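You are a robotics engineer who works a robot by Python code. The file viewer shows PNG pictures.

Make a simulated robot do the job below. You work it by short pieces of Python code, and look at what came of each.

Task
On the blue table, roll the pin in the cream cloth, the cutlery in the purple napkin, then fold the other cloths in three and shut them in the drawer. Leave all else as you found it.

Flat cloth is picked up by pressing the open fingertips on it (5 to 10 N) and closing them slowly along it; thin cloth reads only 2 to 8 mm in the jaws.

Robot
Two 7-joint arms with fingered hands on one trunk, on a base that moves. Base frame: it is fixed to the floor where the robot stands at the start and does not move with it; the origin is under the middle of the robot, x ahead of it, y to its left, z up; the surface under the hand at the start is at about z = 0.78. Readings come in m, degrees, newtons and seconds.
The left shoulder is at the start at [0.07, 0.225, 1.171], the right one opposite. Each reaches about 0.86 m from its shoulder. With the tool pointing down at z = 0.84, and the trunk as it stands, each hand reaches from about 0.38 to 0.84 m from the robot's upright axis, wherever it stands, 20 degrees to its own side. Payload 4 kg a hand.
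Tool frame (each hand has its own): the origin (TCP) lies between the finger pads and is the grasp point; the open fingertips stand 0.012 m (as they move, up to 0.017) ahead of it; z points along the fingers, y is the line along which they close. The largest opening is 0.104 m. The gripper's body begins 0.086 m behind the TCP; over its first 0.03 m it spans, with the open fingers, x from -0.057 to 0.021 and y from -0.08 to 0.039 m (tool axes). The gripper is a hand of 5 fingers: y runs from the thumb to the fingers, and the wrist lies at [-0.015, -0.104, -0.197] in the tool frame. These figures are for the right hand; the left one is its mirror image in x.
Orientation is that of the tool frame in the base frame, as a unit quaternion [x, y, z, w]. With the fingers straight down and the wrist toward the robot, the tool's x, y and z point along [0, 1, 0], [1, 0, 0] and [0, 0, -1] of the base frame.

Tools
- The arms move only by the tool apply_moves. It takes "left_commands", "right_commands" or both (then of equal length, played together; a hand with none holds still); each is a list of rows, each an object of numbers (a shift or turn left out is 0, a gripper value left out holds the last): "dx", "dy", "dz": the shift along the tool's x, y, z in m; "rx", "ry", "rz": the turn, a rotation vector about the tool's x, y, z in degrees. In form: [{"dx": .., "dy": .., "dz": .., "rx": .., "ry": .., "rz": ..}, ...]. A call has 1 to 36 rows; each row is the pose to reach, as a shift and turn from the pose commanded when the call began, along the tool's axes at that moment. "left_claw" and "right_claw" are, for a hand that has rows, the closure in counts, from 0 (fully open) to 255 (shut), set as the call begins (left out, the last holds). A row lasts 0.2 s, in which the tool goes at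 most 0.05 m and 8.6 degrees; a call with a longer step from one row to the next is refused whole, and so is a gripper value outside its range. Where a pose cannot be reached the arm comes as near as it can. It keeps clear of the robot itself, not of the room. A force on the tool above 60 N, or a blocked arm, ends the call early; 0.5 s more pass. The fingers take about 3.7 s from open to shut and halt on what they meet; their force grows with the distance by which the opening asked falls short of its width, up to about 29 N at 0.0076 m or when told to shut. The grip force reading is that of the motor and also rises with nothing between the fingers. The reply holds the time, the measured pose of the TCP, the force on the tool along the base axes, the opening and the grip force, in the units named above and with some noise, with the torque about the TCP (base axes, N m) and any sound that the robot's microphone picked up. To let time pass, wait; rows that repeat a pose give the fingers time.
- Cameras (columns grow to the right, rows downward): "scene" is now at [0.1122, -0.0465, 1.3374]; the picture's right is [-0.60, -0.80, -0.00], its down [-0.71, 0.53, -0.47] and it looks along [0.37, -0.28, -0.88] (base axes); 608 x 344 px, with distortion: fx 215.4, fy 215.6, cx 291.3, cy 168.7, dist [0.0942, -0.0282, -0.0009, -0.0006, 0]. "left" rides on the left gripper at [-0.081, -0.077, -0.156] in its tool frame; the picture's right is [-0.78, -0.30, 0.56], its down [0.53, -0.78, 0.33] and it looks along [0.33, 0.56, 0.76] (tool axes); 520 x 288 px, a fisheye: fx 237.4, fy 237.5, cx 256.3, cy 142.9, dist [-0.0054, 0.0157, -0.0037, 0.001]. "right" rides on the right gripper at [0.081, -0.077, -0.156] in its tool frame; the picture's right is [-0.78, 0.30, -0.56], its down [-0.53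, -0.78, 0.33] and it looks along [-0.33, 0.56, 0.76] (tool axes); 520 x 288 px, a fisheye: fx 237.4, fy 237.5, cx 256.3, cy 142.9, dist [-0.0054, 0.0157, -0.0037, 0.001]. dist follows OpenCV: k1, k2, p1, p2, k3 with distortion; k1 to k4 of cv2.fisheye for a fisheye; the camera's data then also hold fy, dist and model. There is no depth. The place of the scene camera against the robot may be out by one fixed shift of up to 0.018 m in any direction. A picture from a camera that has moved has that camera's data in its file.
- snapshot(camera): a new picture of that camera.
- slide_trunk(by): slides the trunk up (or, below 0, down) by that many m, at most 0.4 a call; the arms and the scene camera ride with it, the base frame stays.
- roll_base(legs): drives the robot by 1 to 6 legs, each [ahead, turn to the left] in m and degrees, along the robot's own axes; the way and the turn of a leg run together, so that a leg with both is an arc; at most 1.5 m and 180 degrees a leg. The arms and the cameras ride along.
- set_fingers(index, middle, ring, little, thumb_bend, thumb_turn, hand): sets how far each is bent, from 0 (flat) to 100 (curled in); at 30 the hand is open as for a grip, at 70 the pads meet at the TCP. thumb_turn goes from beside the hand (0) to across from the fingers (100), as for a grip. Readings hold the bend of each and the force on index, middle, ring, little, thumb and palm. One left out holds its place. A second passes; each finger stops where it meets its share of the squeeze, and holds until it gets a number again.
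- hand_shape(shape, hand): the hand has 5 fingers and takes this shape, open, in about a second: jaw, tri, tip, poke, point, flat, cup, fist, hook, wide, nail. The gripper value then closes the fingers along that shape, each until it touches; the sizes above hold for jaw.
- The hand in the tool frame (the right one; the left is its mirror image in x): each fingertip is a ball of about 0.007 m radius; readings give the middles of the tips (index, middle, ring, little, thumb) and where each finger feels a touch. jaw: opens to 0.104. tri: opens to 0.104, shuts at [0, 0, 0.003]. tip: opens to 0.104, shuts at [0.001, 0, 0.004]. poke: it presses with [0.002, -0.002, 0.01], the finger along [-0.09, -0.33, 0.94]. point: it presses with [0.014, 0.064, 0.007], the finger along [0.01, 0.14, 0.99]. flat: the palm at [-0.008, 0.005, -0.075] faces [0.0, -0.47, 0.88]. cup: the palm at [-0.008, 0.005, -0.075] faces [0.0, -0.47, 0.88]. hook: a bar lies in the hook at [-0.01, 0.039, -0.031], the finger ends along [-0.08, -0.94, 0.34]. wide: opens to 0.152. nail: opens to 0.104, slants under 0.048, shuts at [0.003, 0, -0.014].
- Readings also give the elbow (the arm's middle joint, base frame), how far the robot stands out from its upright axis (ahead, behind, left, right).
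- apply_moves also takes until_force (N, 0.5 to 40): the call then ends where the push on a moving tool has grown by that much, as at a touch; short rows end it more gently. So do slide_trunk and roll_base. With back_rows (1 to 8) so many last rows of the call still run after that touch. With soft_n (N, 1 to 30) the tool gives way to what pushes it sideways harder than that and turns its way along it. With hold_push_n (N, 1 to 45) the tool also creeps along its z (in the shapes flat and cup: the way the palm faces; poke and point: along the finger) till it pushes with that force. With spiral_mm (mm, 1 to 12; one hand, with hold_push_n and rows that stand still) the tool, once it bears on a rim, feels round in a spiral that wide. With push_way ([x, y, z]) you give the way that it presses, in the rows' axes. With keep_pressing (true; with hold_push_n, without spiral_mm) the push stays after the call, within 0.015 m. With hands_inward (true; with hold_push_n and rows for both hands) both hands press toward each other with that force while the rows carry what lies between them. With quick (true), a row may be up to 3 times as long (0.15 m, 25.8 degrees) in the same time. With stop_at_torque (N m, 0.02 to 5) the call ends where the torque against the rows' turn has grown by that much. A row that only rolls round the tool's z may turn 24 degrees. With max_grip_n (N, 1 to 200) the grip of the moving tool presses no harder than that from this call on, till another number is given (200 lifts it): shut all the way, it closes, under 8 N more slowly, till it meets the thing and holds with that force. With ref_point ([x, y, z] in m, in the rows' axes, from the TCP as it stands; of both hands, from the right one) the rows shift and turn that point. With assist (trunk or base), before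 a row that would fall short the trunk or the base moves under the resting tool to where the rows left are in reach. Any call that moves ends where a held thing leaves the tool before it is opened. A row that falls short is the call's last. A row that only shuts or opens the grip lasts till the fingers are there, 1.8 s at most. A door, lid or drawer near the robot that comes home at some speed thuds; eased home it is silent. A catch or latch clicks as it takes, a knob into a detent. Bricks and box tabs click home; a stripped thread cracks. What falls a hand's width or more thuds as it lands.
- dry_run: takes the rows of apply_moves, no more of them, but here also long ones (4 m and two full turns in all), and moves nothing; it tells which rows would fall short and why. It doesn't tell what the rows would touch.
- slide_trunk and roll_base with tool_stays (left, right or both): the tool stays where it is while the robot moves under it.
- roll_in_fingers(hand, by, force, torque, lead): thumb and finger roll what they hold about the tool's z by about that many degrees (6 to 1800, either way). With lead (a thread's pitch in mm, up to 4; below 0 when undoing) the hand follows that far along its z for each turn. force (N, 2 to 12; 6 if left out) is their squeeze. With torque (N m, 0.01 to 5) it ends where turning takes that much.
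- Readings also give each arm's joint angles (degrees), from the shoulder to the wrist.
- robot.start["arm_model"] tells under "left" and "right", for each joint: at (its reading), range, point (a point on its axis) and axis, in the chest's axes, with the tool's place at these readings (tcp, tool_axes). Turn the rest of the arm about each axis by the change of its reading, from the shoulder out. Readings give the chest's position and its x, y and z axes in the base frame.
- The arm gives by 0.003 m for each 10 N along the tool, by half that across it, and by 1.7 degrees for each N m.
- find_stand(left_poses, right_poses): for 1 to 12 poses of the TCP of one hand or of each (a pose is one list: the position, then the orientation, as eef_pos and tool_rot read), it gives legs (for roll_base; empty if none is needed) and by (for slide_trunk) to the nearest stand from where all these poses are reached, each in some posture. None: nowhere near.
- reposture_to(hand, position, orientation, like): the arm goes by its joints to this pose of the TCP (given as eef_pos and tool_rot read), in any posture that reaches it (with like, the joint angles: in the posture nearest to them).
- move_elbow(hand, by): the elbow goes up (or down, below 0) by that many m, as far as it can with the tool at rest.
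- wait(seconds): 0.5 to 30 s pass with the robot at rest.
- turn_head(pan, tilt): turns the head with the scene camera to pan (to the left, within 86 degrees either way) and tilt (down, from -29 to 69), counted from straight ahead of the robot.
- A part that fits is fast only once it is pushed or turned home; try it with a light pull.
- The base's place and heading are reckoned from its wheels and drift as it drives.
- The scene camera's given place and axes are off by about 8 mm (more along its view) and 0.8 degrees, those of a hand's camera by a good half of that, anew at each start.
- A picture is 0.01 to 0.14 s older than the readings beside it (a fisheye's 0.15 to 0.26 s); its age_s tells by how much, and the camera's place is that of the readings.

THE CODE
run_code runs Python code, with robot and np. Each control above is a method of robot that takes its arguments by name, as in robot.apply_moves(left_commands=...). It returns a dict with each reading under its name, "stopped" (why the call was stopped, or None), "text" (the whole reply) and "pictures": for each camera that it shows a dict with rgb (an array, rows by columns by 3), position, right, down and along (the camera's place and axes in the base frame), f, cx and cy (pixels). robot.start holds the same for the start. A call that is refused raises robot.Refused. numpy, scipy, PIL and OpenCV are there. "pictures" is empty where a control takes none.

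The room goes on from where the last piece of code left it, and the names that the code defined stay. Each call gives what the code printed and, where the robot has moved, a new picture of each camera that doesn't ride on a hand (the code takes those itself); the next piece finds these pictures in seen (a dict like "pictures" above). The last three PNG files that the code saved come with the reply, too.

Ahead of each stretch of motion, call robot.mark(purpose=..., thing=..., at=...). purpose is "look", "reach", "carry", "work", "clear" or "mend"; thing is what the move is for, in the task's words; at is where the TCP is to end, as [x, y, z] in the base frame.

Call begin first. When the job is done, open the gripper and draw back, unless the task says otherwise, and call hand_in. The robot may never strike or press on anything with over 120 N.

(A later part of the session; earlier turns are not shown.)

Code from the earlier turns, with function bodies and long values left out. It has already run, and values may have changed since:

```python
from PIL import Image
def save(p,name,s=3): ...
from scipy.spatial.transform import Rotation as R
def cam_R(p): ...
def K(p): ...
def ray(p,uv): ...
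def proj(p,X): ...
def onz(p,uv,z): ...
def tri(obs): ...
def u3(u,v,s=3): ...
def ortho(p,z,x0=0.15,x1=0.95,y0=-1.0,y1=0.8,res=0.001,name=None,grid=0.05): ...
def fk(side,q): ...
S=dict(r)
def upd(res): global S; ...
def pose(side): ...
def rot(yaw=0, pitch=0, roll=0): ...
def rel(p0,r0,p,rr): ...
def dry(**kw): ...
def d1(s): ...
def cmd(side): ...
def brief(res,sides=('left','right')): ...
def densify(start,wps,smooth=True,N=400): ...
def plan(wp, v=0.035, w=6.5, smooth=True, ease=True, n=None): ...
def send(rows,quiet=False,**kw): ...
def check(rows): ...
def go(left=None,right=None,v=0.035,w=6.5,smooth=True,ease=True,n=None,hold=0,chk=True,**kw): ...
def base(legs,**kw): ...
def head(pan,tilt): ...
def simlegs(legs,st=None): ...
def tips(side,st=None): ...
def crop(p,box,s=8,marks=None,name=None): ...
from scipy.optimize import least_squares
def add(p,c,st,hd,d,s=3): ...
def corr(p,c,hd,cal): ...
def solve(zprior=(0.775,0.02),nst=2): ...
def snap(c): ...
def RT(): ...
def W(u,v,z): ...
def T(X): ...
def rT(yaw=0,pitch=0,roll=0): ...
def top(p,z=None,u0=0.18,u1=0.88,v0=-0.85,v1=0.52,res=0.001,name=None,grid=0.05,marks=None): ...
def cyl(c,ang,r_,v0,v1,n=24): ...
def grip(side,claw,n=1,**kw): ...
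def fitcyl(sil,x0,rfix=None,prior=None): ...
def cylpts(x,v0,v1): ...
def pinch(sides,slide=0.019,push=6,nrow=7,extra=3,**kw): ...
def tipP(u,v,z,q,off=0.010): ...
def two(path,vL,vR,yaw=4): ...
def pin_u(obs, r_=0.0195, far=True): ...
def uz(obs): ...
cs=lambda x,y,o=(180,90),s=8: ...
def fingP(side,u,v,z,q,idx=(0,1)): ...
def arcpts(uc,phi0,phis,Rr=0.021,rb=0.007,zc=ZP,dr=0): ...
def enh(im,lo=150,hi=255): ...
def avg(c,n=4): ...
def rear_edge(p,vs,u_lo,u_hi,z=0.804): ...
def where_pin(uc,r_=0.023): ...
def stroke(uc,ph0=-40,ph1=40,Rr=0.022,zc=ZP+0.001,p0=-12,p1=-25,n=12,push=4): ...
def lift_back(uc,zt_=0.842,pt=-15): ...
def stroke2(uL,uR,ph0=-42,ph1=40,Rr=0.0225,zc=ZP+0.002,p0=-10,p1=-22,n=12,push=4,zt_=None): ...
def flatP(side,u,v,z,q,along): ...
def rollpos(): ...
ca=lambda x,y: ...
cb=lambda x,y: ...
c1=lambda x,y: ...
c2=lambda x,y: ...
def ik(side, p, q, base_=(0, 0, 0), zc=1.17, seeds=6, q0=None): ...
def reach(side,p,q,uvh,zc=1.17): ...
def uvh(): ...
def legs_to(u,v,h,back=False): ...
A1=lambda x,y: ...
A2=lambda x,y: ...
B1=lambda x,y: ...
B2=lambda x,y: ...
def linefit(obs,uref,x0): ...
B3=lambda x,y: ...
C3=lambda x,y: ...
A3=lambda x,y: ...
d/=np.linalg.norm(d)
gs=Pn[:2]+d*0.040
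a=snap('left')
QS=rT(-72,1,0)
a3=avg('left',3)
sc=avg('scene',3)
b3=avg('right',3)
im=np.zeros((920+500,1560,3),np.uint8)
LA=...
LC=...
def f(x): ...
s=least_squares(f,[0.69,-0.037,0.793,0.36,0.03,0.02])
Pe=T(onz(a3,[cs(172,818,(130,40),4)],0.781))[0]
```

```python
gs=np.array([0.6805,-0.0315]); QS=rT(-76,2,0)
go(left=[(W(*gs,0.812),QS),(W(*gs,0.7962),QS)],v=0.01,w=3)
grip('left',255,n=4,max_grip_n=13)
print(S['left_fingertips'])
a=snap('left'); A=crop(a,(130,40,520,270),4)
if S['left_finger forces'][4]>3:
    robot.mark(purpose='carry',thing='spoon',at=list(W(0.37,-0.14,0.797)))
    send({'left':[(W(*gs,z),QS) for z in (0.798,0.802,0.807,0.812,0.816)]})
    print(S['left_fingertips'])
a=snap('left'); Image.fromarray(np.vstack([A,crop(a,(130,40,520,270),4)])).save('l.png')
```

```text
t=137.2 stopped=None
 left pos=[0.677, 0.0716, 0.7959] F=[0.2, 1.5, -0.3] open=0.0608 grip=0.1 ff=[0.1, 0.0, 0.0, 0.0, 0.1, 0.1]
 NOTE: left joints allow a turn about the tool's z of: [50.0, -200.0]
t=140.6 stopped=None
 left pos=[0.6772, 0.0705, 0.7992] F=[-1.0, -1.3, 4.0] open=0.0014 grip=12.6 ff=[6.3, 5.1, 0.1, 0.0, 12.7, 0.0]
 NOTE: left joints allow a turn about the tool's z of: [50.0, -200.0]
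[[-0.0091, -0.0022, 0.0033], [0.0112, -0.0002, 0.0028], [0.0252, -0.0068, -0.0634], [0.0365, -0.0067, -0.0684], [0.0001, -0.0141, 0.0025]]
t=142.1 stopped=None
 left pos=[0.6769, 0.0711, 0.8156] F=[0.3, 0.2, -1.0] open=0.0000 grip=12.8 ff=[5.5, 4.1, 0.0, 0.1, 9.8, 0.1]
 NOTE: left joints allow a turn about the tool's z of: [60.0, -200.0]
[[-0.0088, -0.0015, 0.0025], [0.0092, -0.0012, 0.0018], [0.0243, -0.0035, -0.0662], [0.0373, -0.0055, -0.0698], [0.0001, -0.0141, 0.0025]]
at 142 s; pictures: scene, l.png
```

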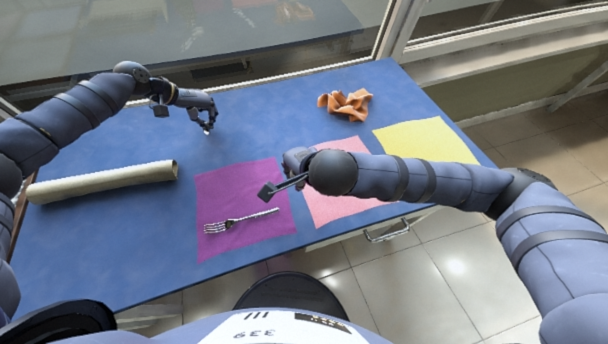

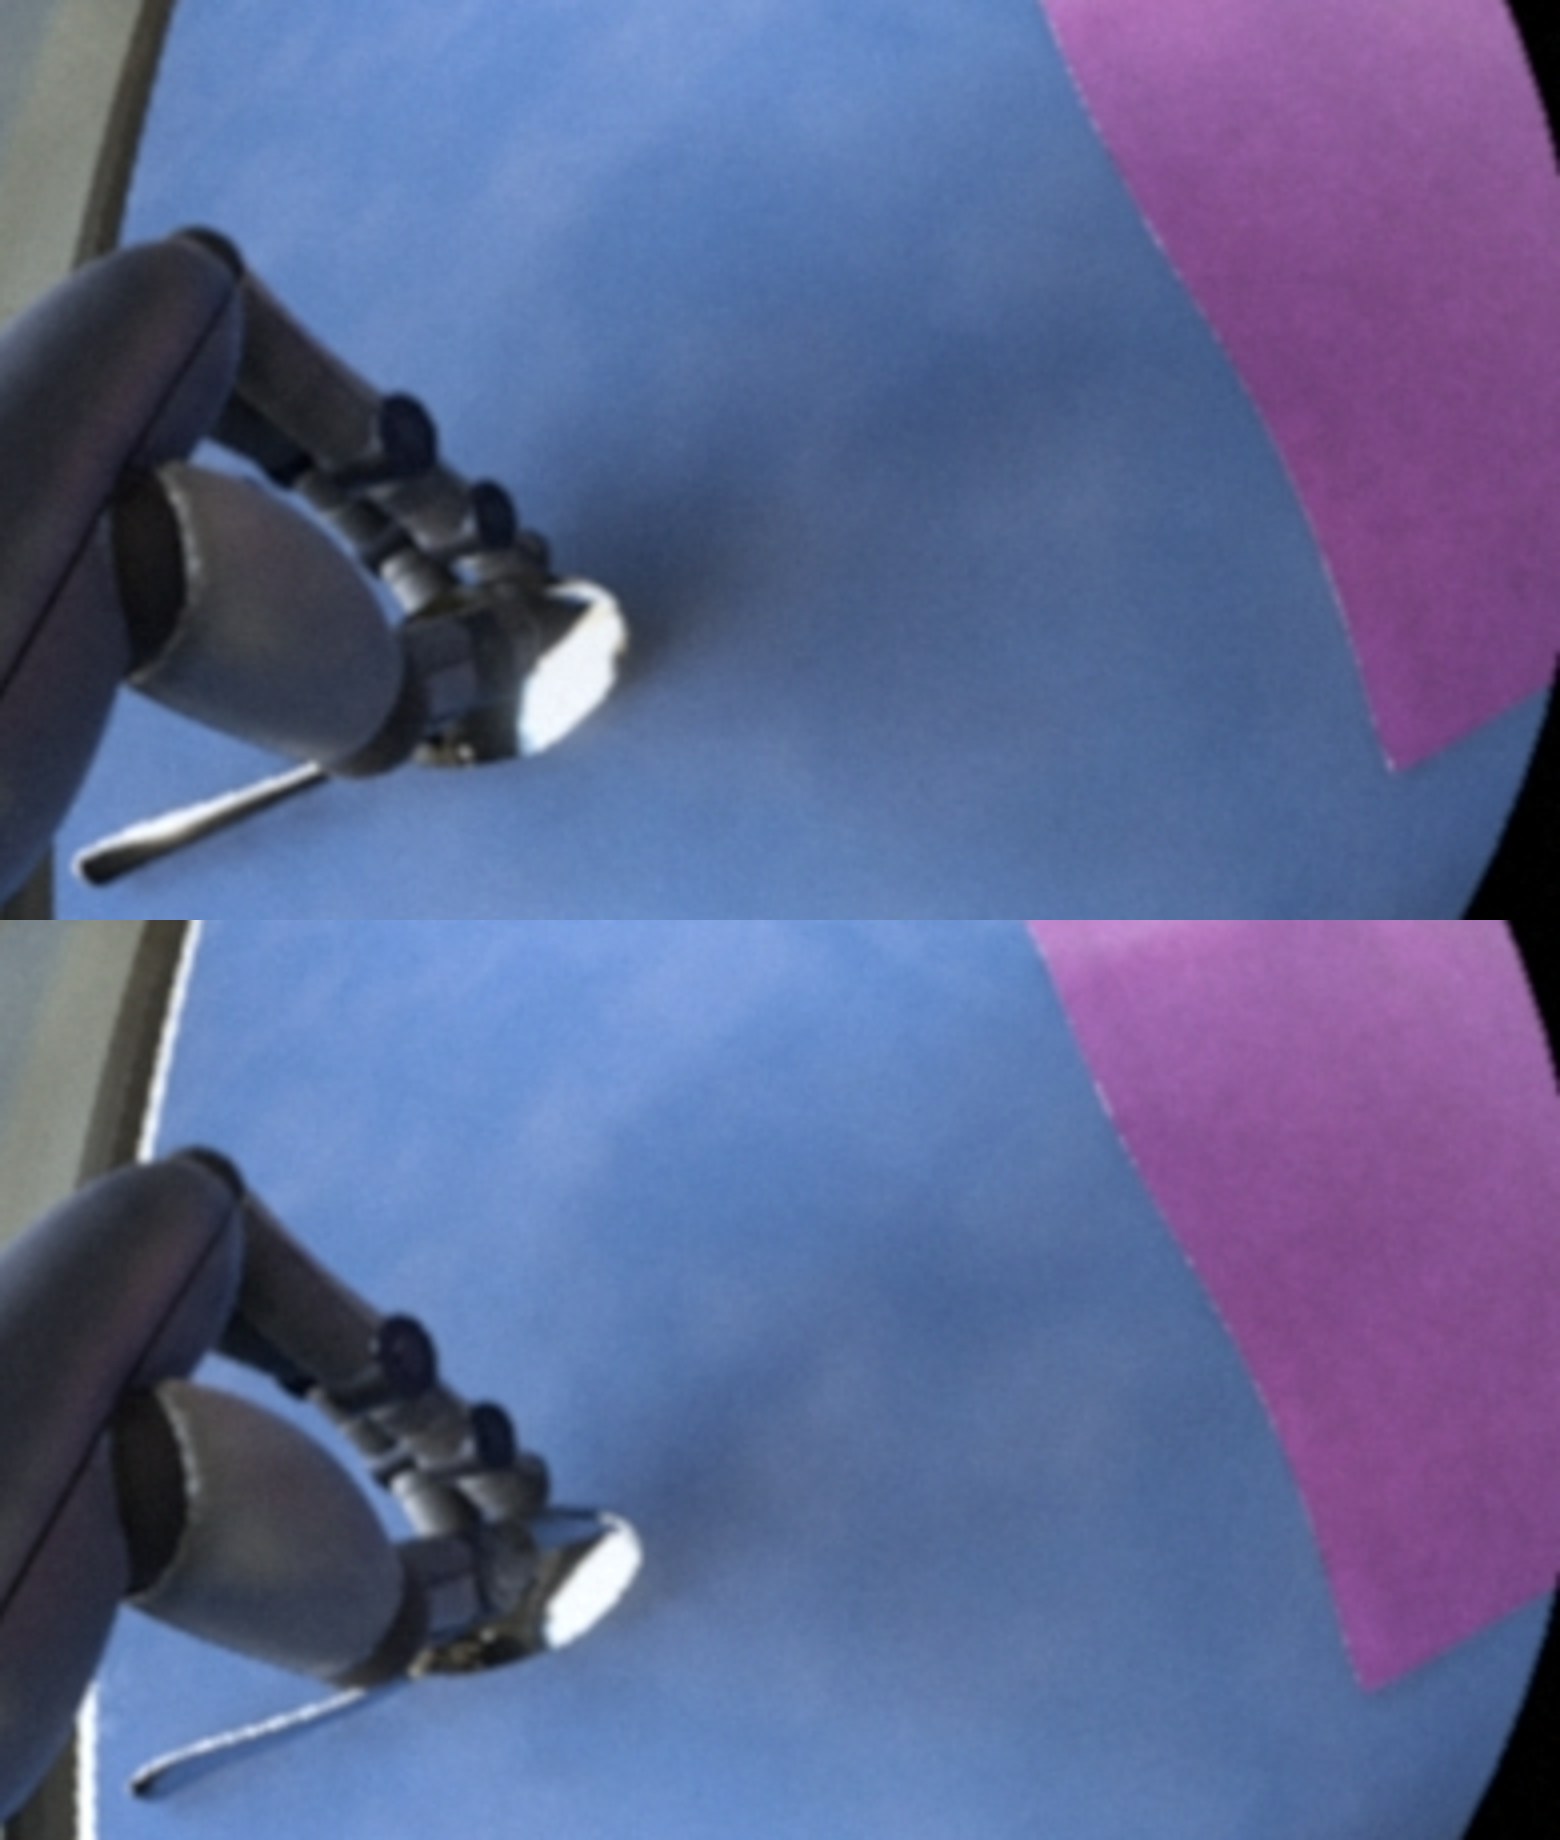

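```python
a3=avg('left',3); sc=avg('scene',4); b3=avg('right',3)
im=np.zeros((920+600,1560,3),np.uint8); im[:920]=crop(a3,(130,40,520,270),4); im[920:,:900]=crop(b3,(170,0,320,100),6); im[920:,900:1500]=crop(sc,(175,85,235,145),10)
Image.fromarray(im).save('l.png')
print(T(onz(a3,[cs(137,865,(130,40),4)],0.782)),T(S['left_eef_pos']))
```

```text
[[0.8393 0.0192 0.782 ]] [ 0.6799 -0.0321  0.8156]
at 142 s; pictures: l.png
```

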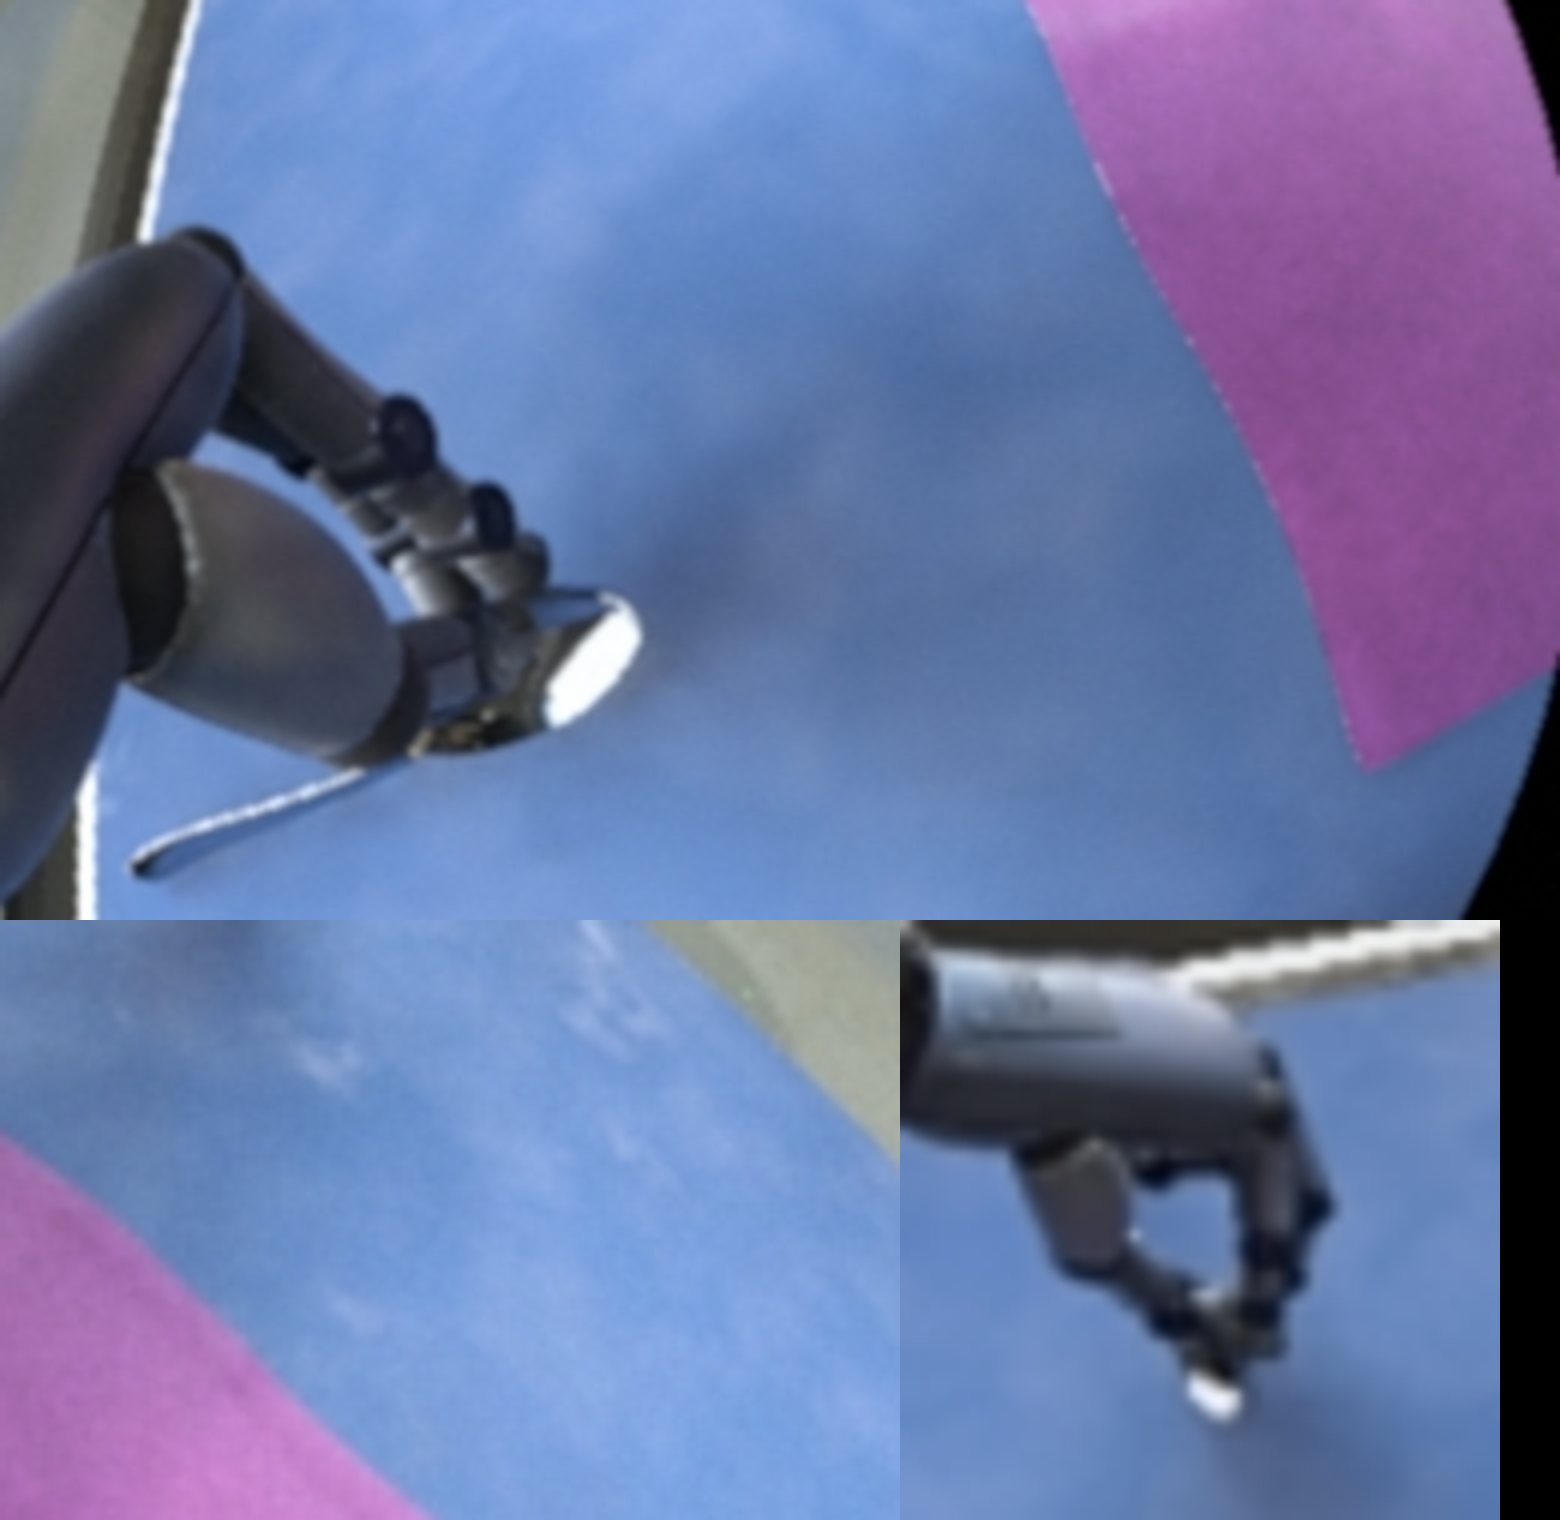

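```python
send({'left':[(W(*gs,0.816),QS)]*2+[(W(gs[0]-0.002*i,gs[1],0.816+0.004*i),QS) for i in range(1,6)]},left_claw=255,max_grip_n=18)
print(S['left_fingertips'])
a=snap('left'); crop(a,(130,40,520,288),4,None,'l.png');
```

```text
t=144.0 stopped=None
 left pos=[0.6669, 0.0705, 0.8361] F=[-1.7, 0.1, -2.9] open=0.0000 grip=18.2 ff=[17.6, 13.6, 0.0, 0.0, 19.2, 0.0]
 NOTE: left joints allow a turn about the tool's z of: [70.0, -210.0]
[[-0.0029, -0.0025, 0.0027], [0.0088, -0.0038, 0.0019], [0.0243, -0.0035, -0.0662], [0.0373, -0.0055, -0.0698], [-0.0003, -0.0141, 0.0032]]
at 144 s; pictures: scene, l.png
```

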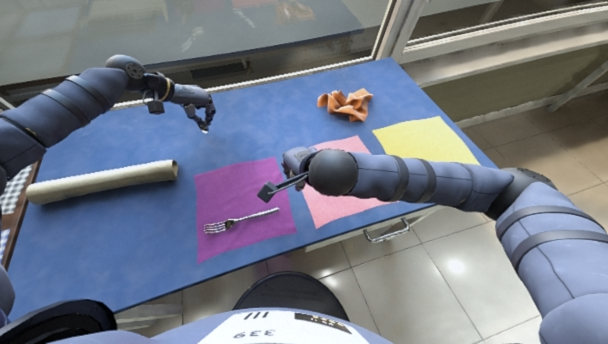

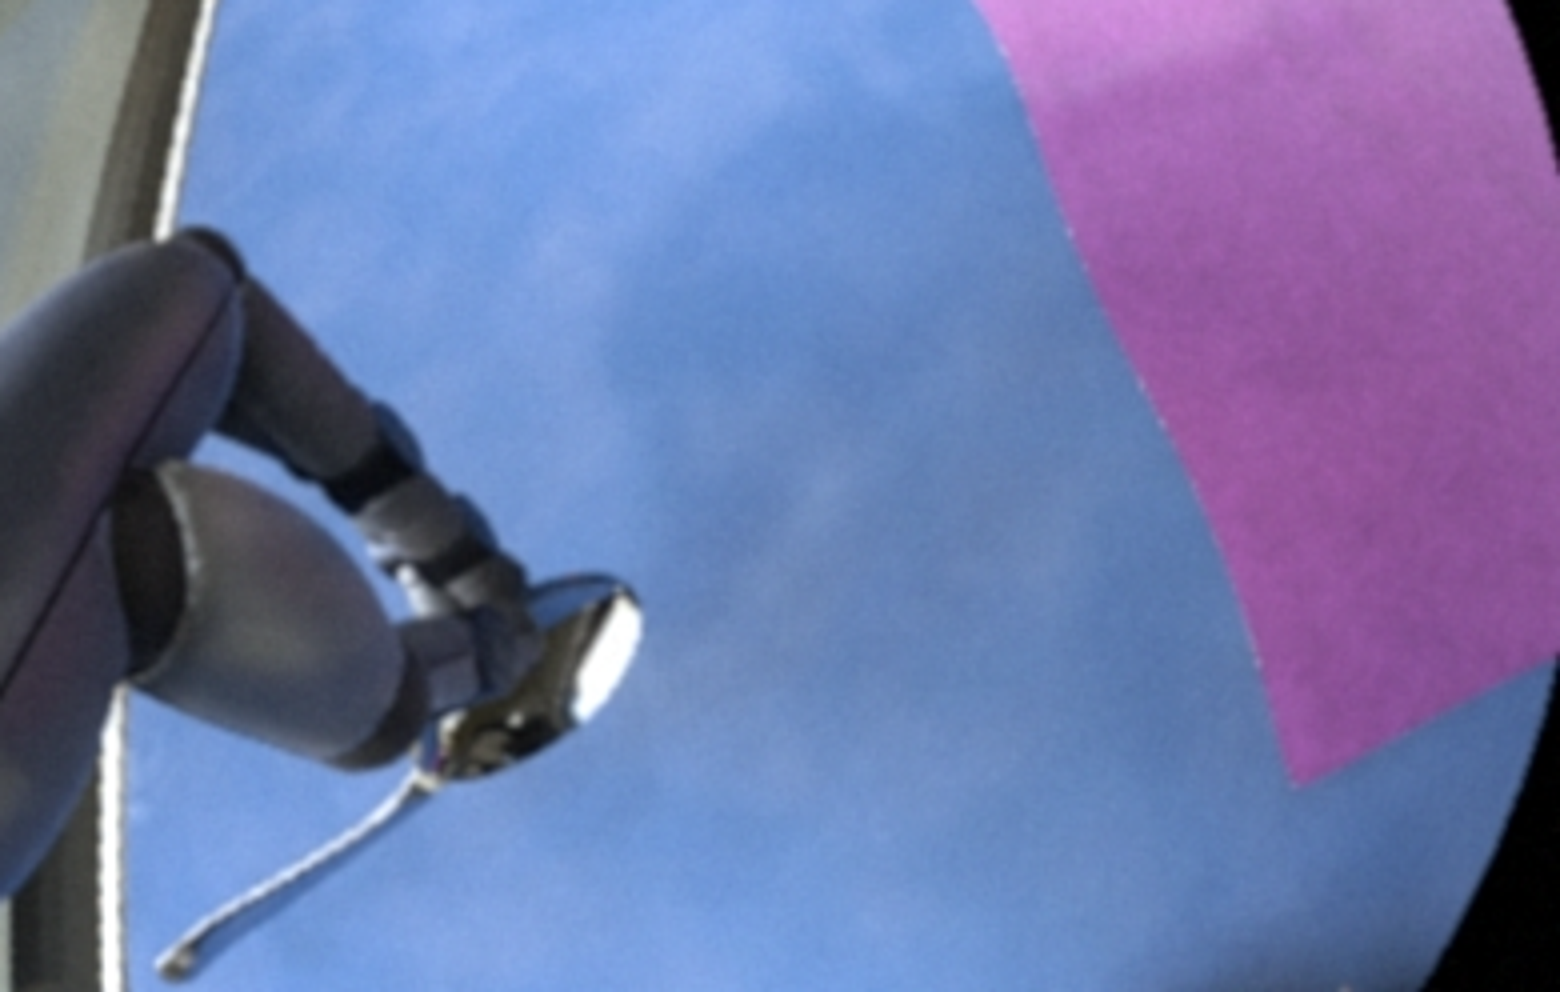

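```python
def on_ray_dist(p,uv,C,L):
    d=ray(p,uv)[0]; o=np.array(p['position']); w=o-C; bq=w@d; disc=bq*bq-(w@w-L*L)
    return [T(o+d*(-bq+sg*np.sqrt(max(disc,0)))) for sg in(1,-1)]
Cb=np.array(S['left_eef_pos'])+R.from_quat(S['left_tool_rot']).apply([0,-0.010,0.012])
uv=cs(162,970,(130,40),4)
print(T(Cb),on_ray_dist(a,uv,Cb,0.161),T(onz(a,[uv],0.784)))
sc=avg('scene',4); crop(sc,(160,80,240,150),12,proj(sc,[W(*x) for x in on_ray_dist(a,uv,Cb,0.161)[:1]]),'c.png');
```

```text
[ 0.6675 -0.0219  0.8238] [array([0.8092, 0.0531, 0.8083]), array([0.6042, 0.036 , 0.96  ])] [[0.842  0.0558 0.784 ]]
at 144 s; pictures: c.png
```

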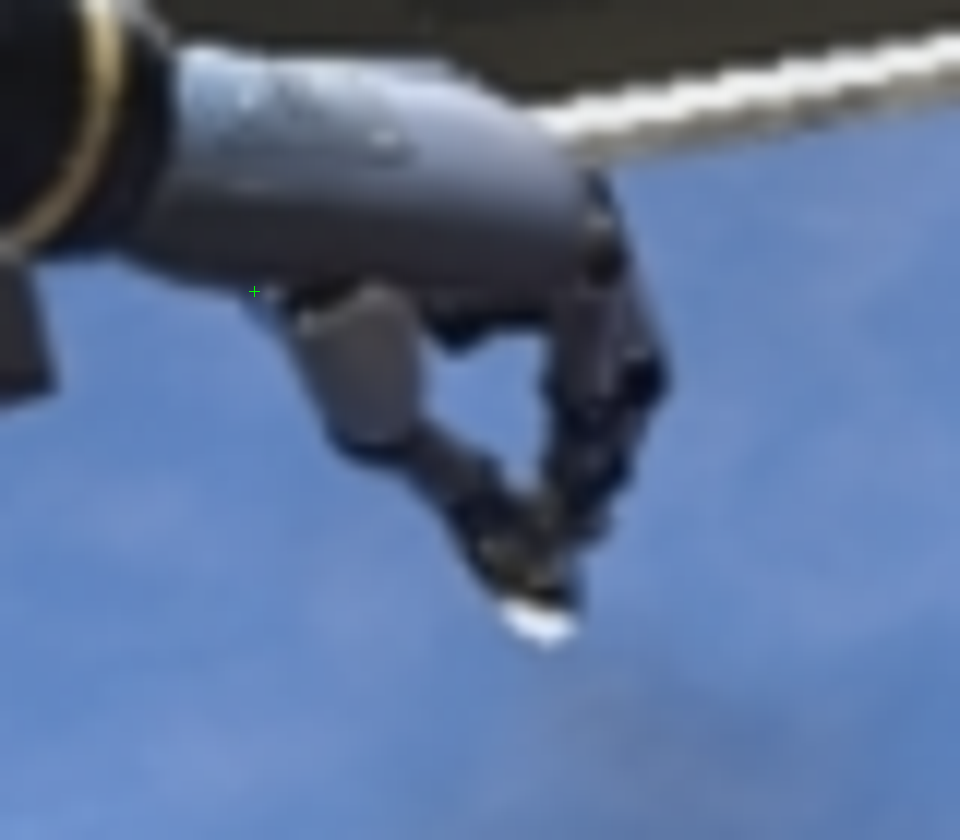

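```python
robot.mark(purpose='carry',thing='spoon',at=list(W(0.385,-0.137,0.805)))
go(left=[(W(0.60,-0.05,0.842),rT(-62,0)),(W(0.47,-0.11,0.842),rT(-30,-10))],right=[(W(0.37,-0.32,0.87),rT(5)),(W(0.36,-0.38,0.87),rT(5))],v=0.022,w=4)
assert S['left_finger forces'][4]>3
base([[-0.075,22.4]],tool_stays='both'); print(uvh())
go(left=[(W(0.40,-0.132,0.832),rT(-17,-28))],v=0.02,w=4)
a=avg('left',3); sc=avg('scene',3); b=avg('right',3); save(a,'l.png'); save(b,'r.png'); crop(sc,(190,130,370,260),8,None,'c.png');
```

```text
t=147.4 stopped=None
 left pos=[0.4807, -0.0379, 0.8423] F=[0.4, -0.2, -1.9] open=0.0000 grip=18.5 ff=[7.7, 7.3, 0.0, 0.0, 16.3, 0.0]
 right pos=[0.413, -0.3213, 0.87] F=[-0.1, 0.1, 0.2] open=0.0218 grip=0.0 ff=[0.0, 0.1, 0.1, 0.0, 0.1, 0.0]
 NOTE: left joints allow a turn about the tool's z of: [220.0, -110.0] | right joints allow a turn about the tool's z of: [110.0, -220.0]
t=151.4 stopped=None
 left pos=[0.4803, -0.0381, 0.8426] F=[-1.4, -0.6, -1.2] open=0.0000 grip=18.2 ff=[7.8, 8.3, 0.0, 0.1, 17.4, 0.1]
 right pos=[0.4132, -0.3211, 0.8697] F=[1.5, -0.3, -0.2] open=0.0218 grip=0.1 ff=[0.0, 0.0, 0.0, 0.0, 0.0, 0.0]
[-0.0707, -0.0823, 9.2]
[-0.0823 -0.0707  0.5   ]
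t=153.3 stopped=None
 left pos=[0.4155, -0.0703, 0.8321] F=[-0.9, -0.3, -1.6] open=0.0000 grip=17.9 ff=[9.5, 8.1, 0.0, 0.0, 18.7, 0.0]
 NOTE: left joints allow a turn about the tool's z of: [100.0, -70.0]
at 153 s; pictures: scene, l.png, r.png, c.png
```

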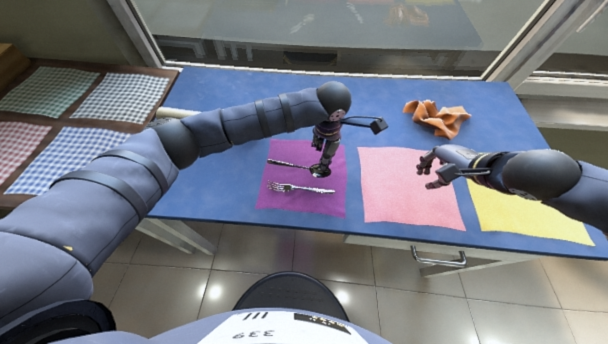

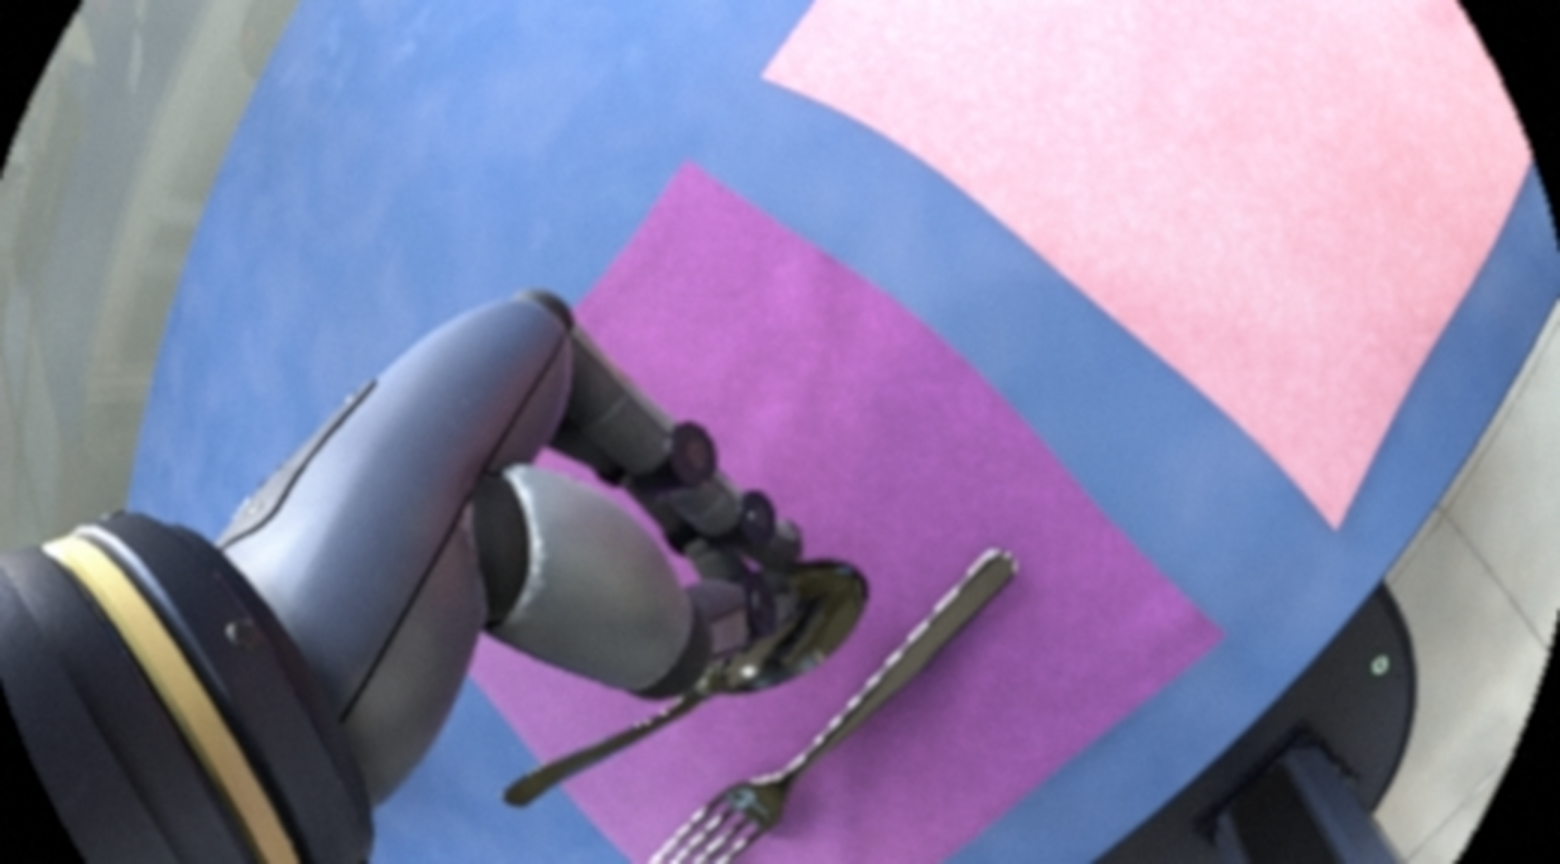

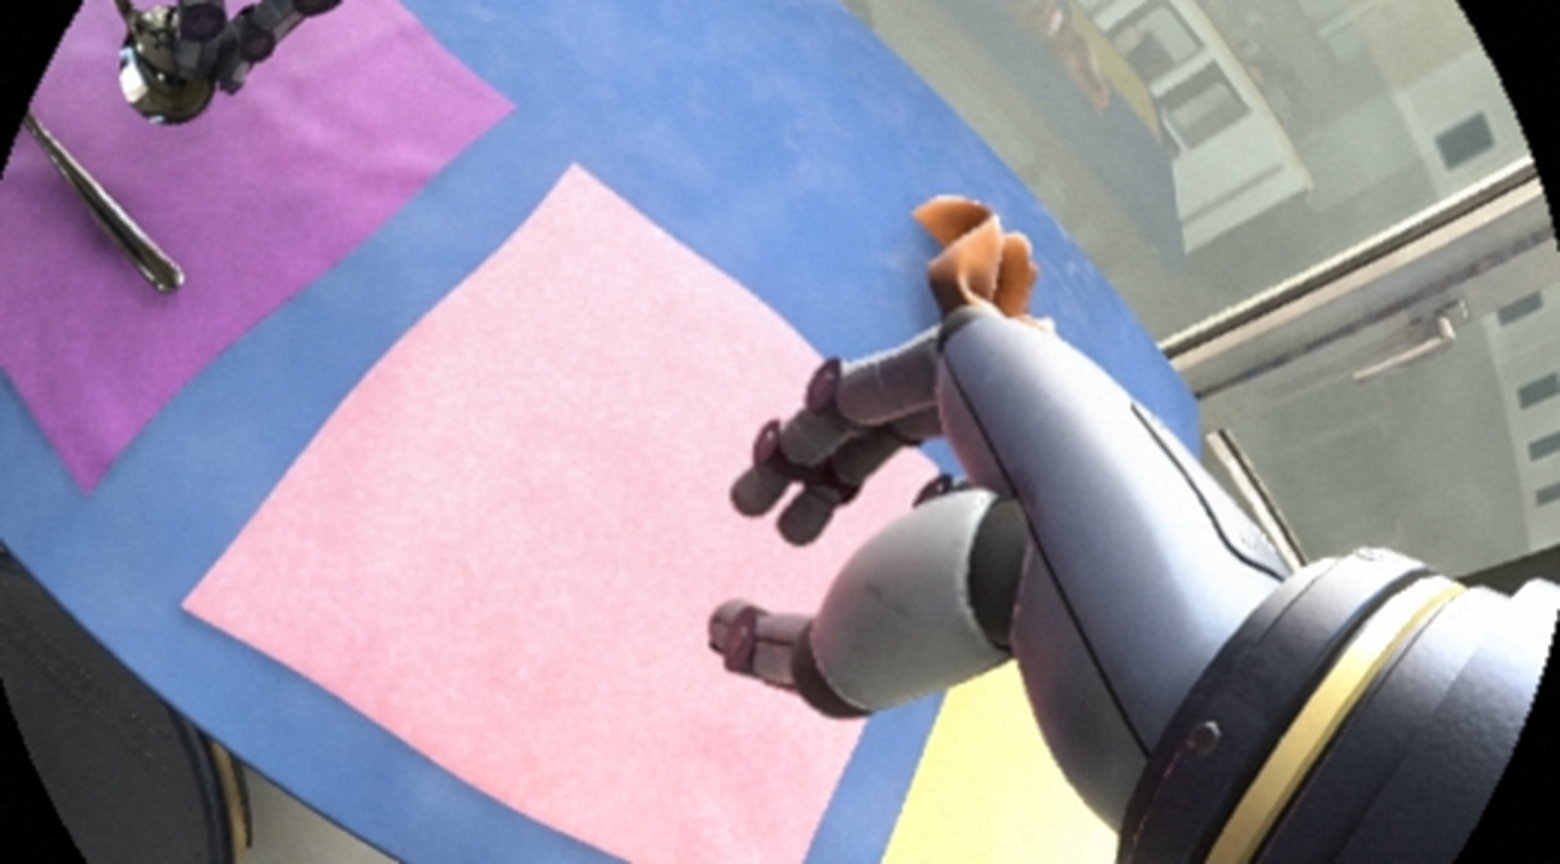

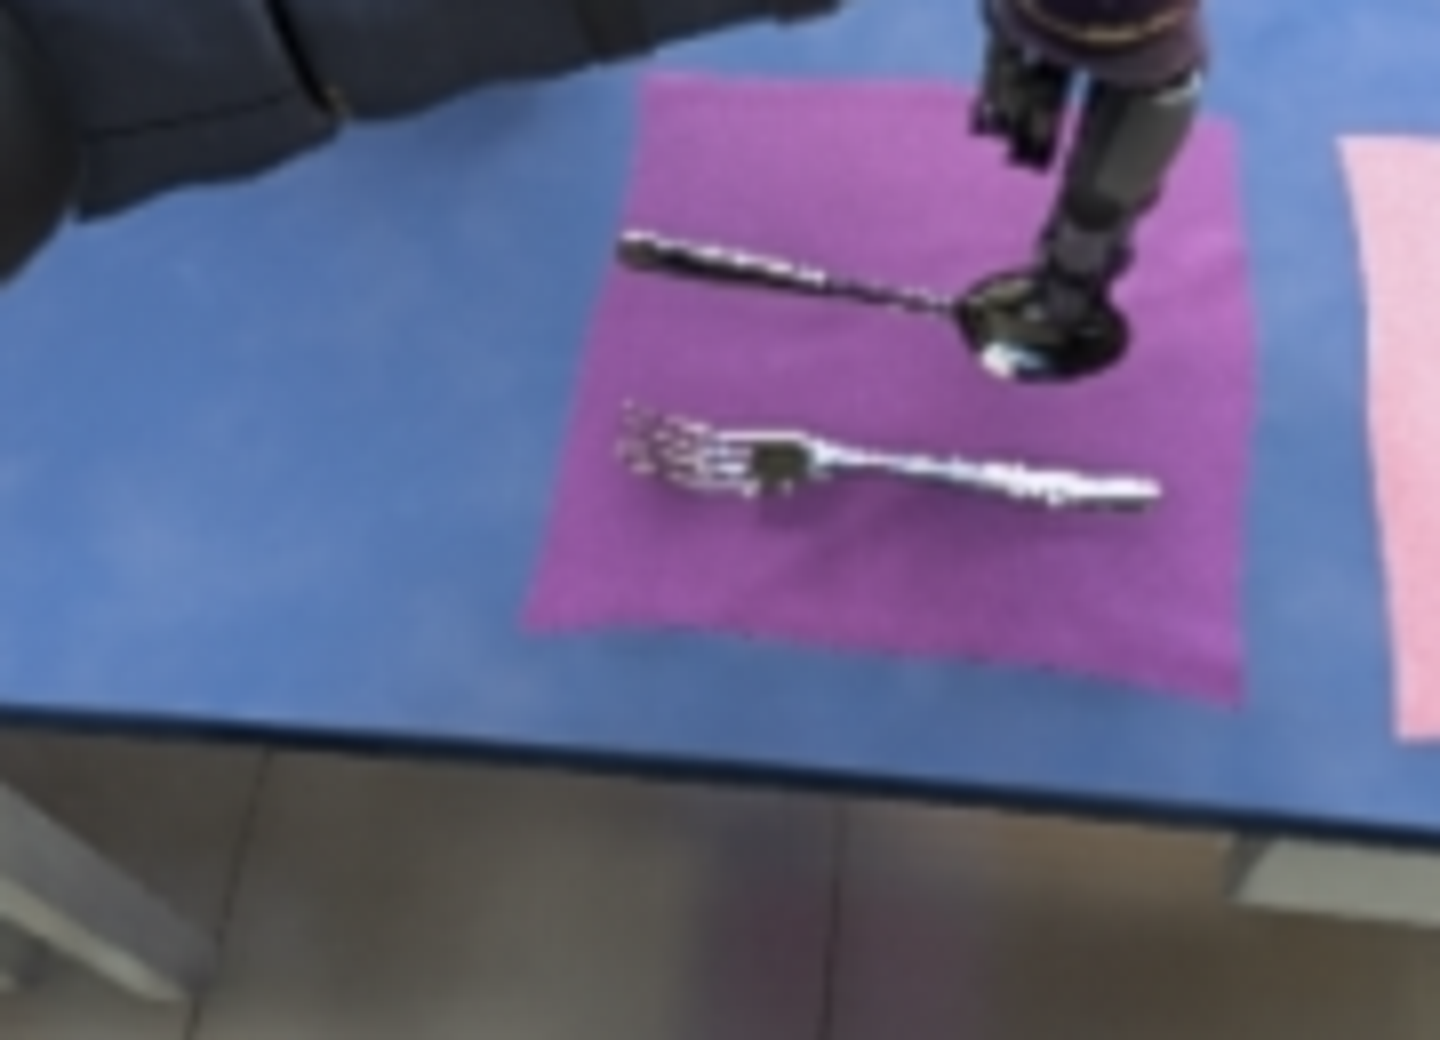

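```python
Cc=lambda x,y:(sc,cs(x,y,(190,130),8)); La=lambda x,y:(a,u3(x,y)); Rb=lambda x,y:(b,u3(x,y))
G={}
for k,o in dict(s_end=[Cc(618,249),La(505,800)],s_neck=[Cc(955,310),La(712,682)],s_tip=[Cc(1128,335),La(858,572),Rb(178,122)],s_low=[Cc(1040,382),La(815,662),Rb(121,72)],f_end=[Cc(1160,496),La(1008,555),Rb(178,288)],f_neck=[Cc(835,457),La(790,775)],nr=[Cc(1243,711),La(1224,633),Rb(88,494)]).items():
    X,e=tri(o); G[k]=T(X); print(k,T(X),np.round(e,4))
print(T(onz(sc,[Cc(522,634)[1],Cc(1243,711)[1],Cc(641,72)[1]],0.782)),T(onz(sc,[Cc(622,440)[1]],0.798)))
print(T(tips('left')))
```

```text
s_end [0.4095 0.0341 0.817 ] [0. 0.]
s_neck [ 0.384  -0.0924  0.8305] [0.002 0.002]
s_tip [ 0.3724 -0.151   0.8374] [0.0038 0.002  0.0051]
s_low [ 0.3629 -0.1211  0.8352] [0.0054 0.0042 0.0056]
f_end [ 0.3426 -0.171   0.7845] [0.0005 0.0009 0.001 ]
f_neck [ 0.3421 -0.0551  0.7882] [0.0039 0.0039]
nr [ 0.2679 -0.1984  0.78  ] [0.0012 0.0015 0.0015]
[[ 0.2709  0.0499  0.782 ]
 [ 0.2663 -0.1971  0.782 ]
 [ 0.5219  0.0443  0.782 ]] [[0.3404 0.0241 0.798 ]]
[[ 0.3933 -0.1398  0.8314]
 [ 0.3984 -0.122   0.8311]
 [ 0.4338 -0.1174  0.8923]
 [ 0.4375 -0.1049  0.8964]
 [ 0.3866 -0.1291  0.8366]]
at 153 s; pictures: none, as the robot has not moved
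```

```python
p,q=cmd('left'); Cb=W(0.379,-0.125,0.830); Rz=R.from_euler('z',9,degrees=True)
def at(c): return (c+Rz.apply(p-Cb),Rz*q)
go(left=[at(W(0.369,-0.139,0.812)),at(W(0.369,-0.139,0.804))],v=0.01,w=3,quiet=True)
go(left=[at(W(0.369,-0.139,0.796))],v=0.002,ease=False,until_force=5)
robot.mark(purpose='clear',thing='spoon',at=list(W(0.39,-0.13,0.85)))
grip('left',205,n=4)
p,q=cmd('left')
go(left=[(p+W(0.008,0,0.012),q),(p+W(0.012,0.005,0.04),q)],v=0.012,quiet=True)
a=avg('left',3); sc=avg('scene',3); save(a,'l.png')
kw=dict(u0=0.24,u1=0.46,v0=-0.24,v1=0.08,res=0.0004,grid=0.02)
Image.fromarray(np.hstack([top(a,z=0.788,**kw),top(sc,z=0.788,**kw)])).save('t.png')
```

```text
t=156.0 stopped=None
 left pos=[0.4083, -0.0821, 0.7983] F=[-1.3, 1.2, -1.4] open=0.0000 grip=17.3 ff=[7.2, 9.2, 0.0, 0.1, 17.7, 0.0]
 NOTE: left joints allow a turn about the tool's z of: [110.0, -60.0]
t=157.8 stopped=None
 left pos=[0.4083, -0.0822, 0.799] F=[-0.8, 0.4, 0.4] open=0.0194 grip=0.1 ff=[0.0, 0.1, 0.1, 0.0, 0.1, 0.1]
 NOTE: left joints allow a turn about the tool's z of: [110.0, -60.0]
at 159 s; pictures: scene, l.png, t.png
```

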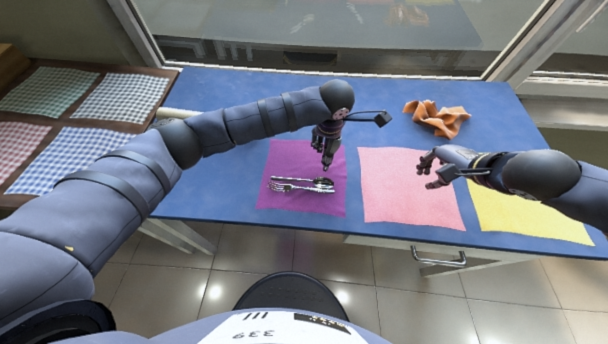

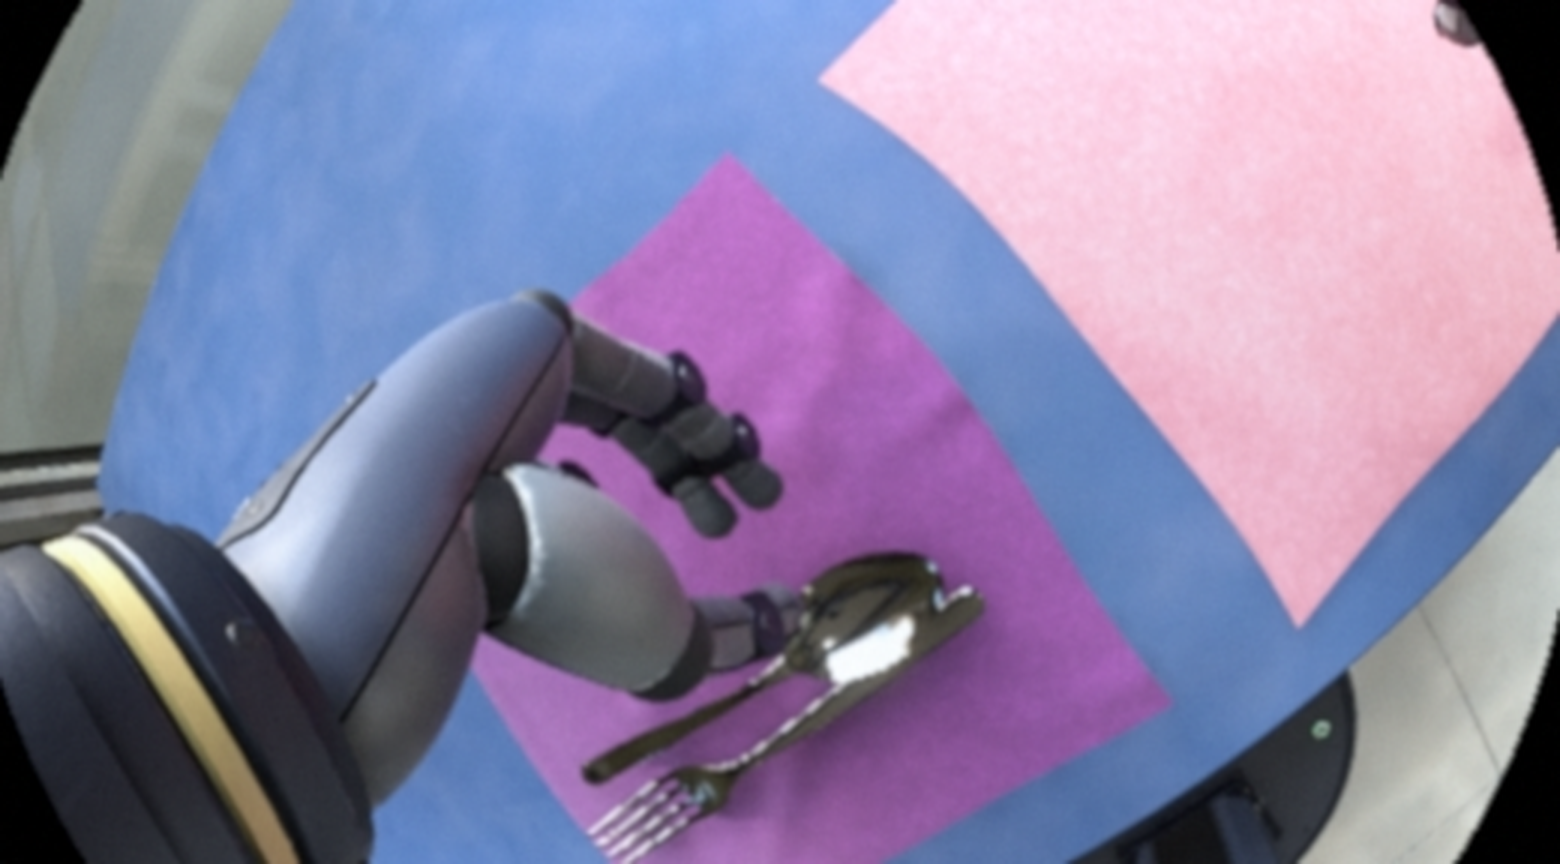

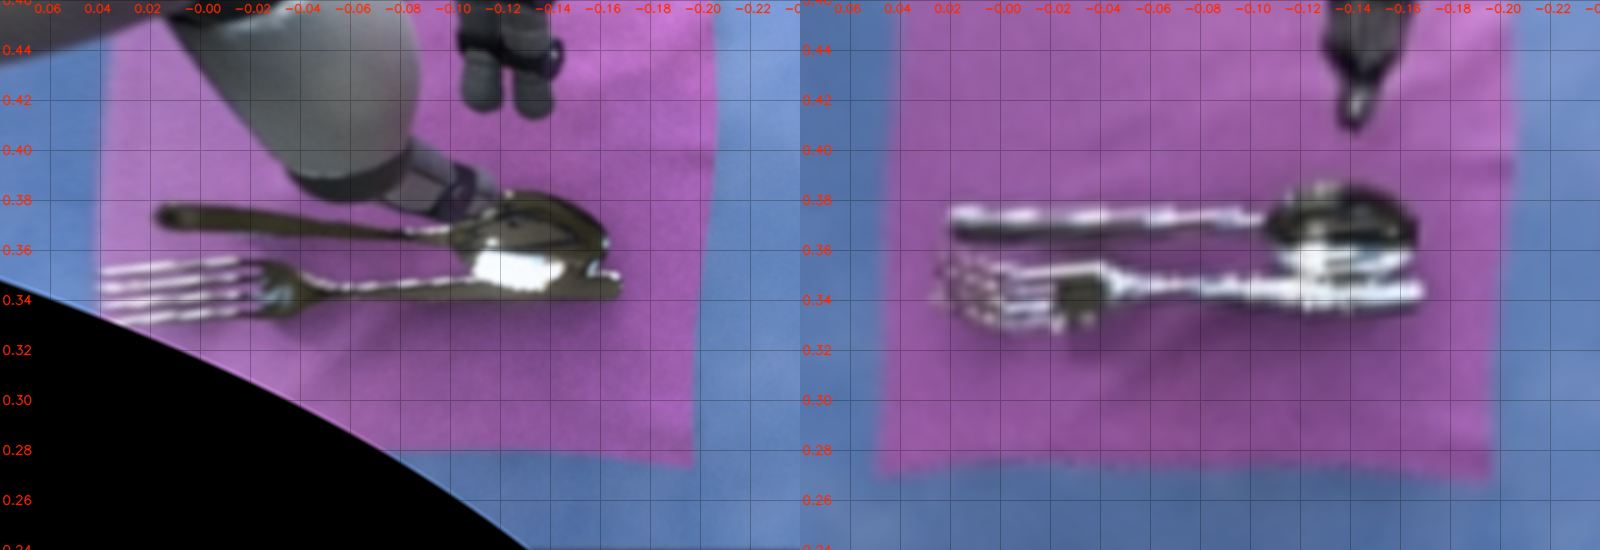

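```python
robot.mark(purpose='reach',thing='purple napkin',at=list(W(0.279,0.026,0.793)))
go(left=[(W(0.37,-0.03,0.86),rT(-35,-10))],right=[(W(0.33,-0.29,0.86),rT(40))],v=0.04,quiet=True)
upd(robot.hand_shape(shape='tip',hand='left')); upd(robot.hand_shape(shape='tip',hand='right'))
QL=rT(-88,0); QR=rT(88,0)
go(left=[(W(0.30,0.022,0.835),rT(-75)),(W(0.279,0.026,0.806),QL)],right=[(W(0.29,-0.19,0.835),rT(75)),(W(0.275,-0.176,0.806),QR)],left_claw=203,right_claw=203,v=0.02,w=4.5,max_grip_n=22)
for s_ in('left','right'): print(S[s_+'_fingertips'],'\n',T(tips(s_)),S[s_+'_joint angles'],S[s_+'_elbow'])
a=avg('left',2); b=avg('right',2)
kw=dict(u0=0.24,u1=0.40,v0=-0.24,v1=0.08,res=0.0003,grid=0.01,z=0.782)
mk=[T(tips(s_))[i] for s_ in('left','right') for i in(0,4)]
Image.fromarray(np.vstack([top(a,marks=mk,**kw),top(b,marks=mk,**kw)])).save('t.png'); save(a,'l.png')
```

```text
t=166.2 stopped=None
 left pos=[0.2718, 0.0682, 0.806] F=[1.3, -0.6, -0.1] open=0.0216 grip=0.0 ff=[0.1, 0.1, 0.1, 0.0, 0.1, 0.0]
 right pos=[0.2982, -0.1326, 0.8058] F=[0.5, -0.5, 1.1] open=0.0212 grip=0.1 ff=[0.0, 0.0, 0.1, 0.0, 0.1, 0.0]
 NOTE: left joints allow a turn about the tool's z of: [190.0, -140.0] | right joints allow a turn about the tool's z of: [110.0, -200.0]
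[[0.0001, 0.0171, 0.0039], [0.0094, -0.0042, -0.0475], [0.0256, -0.0074, -0.0543], [0.0358, -0.0077, -0.0608], [0.0001, -0.0178, 0.0028]] 
 [[0.2797 0.0092 0.8021]
 [0.2881 0.0309 0.8535]
 [0.3041 0.0347 0.8604]
 [0.3143 0.0354 0.8669]
 [0.2785 0.0441 0.8032]] [54.3, 54.1, -82.7, 122.8, 75.6, -48.3, -25.5] [0.099, 0.431, 1.051]
[[-0.0002, 0.017, 0.0036], [-0.0094, -0.0028, -0.0466], [-0.0246, -0.0073, -0.0546], [-0.0357, -0.008, -0.061], [-0.0001, -0.0187, 0.0023]] 
 [[ 0.2756 -0.1592  0.8022]
 [ 0.2838 -0.1792  0.8524]
 [ 0.2988 -0.1843  0.8605]
 [ 0.3099 -0.1854  0.867 ]
 [ 0.2741 -0.1949  0.8035]] [53.0, 56.5, -81.8, 124.0, 75.8, -48.1, -26.5] [0.238, -0.529, 1.054]
at 166 s; pictures: scene, t.png, l.png
```

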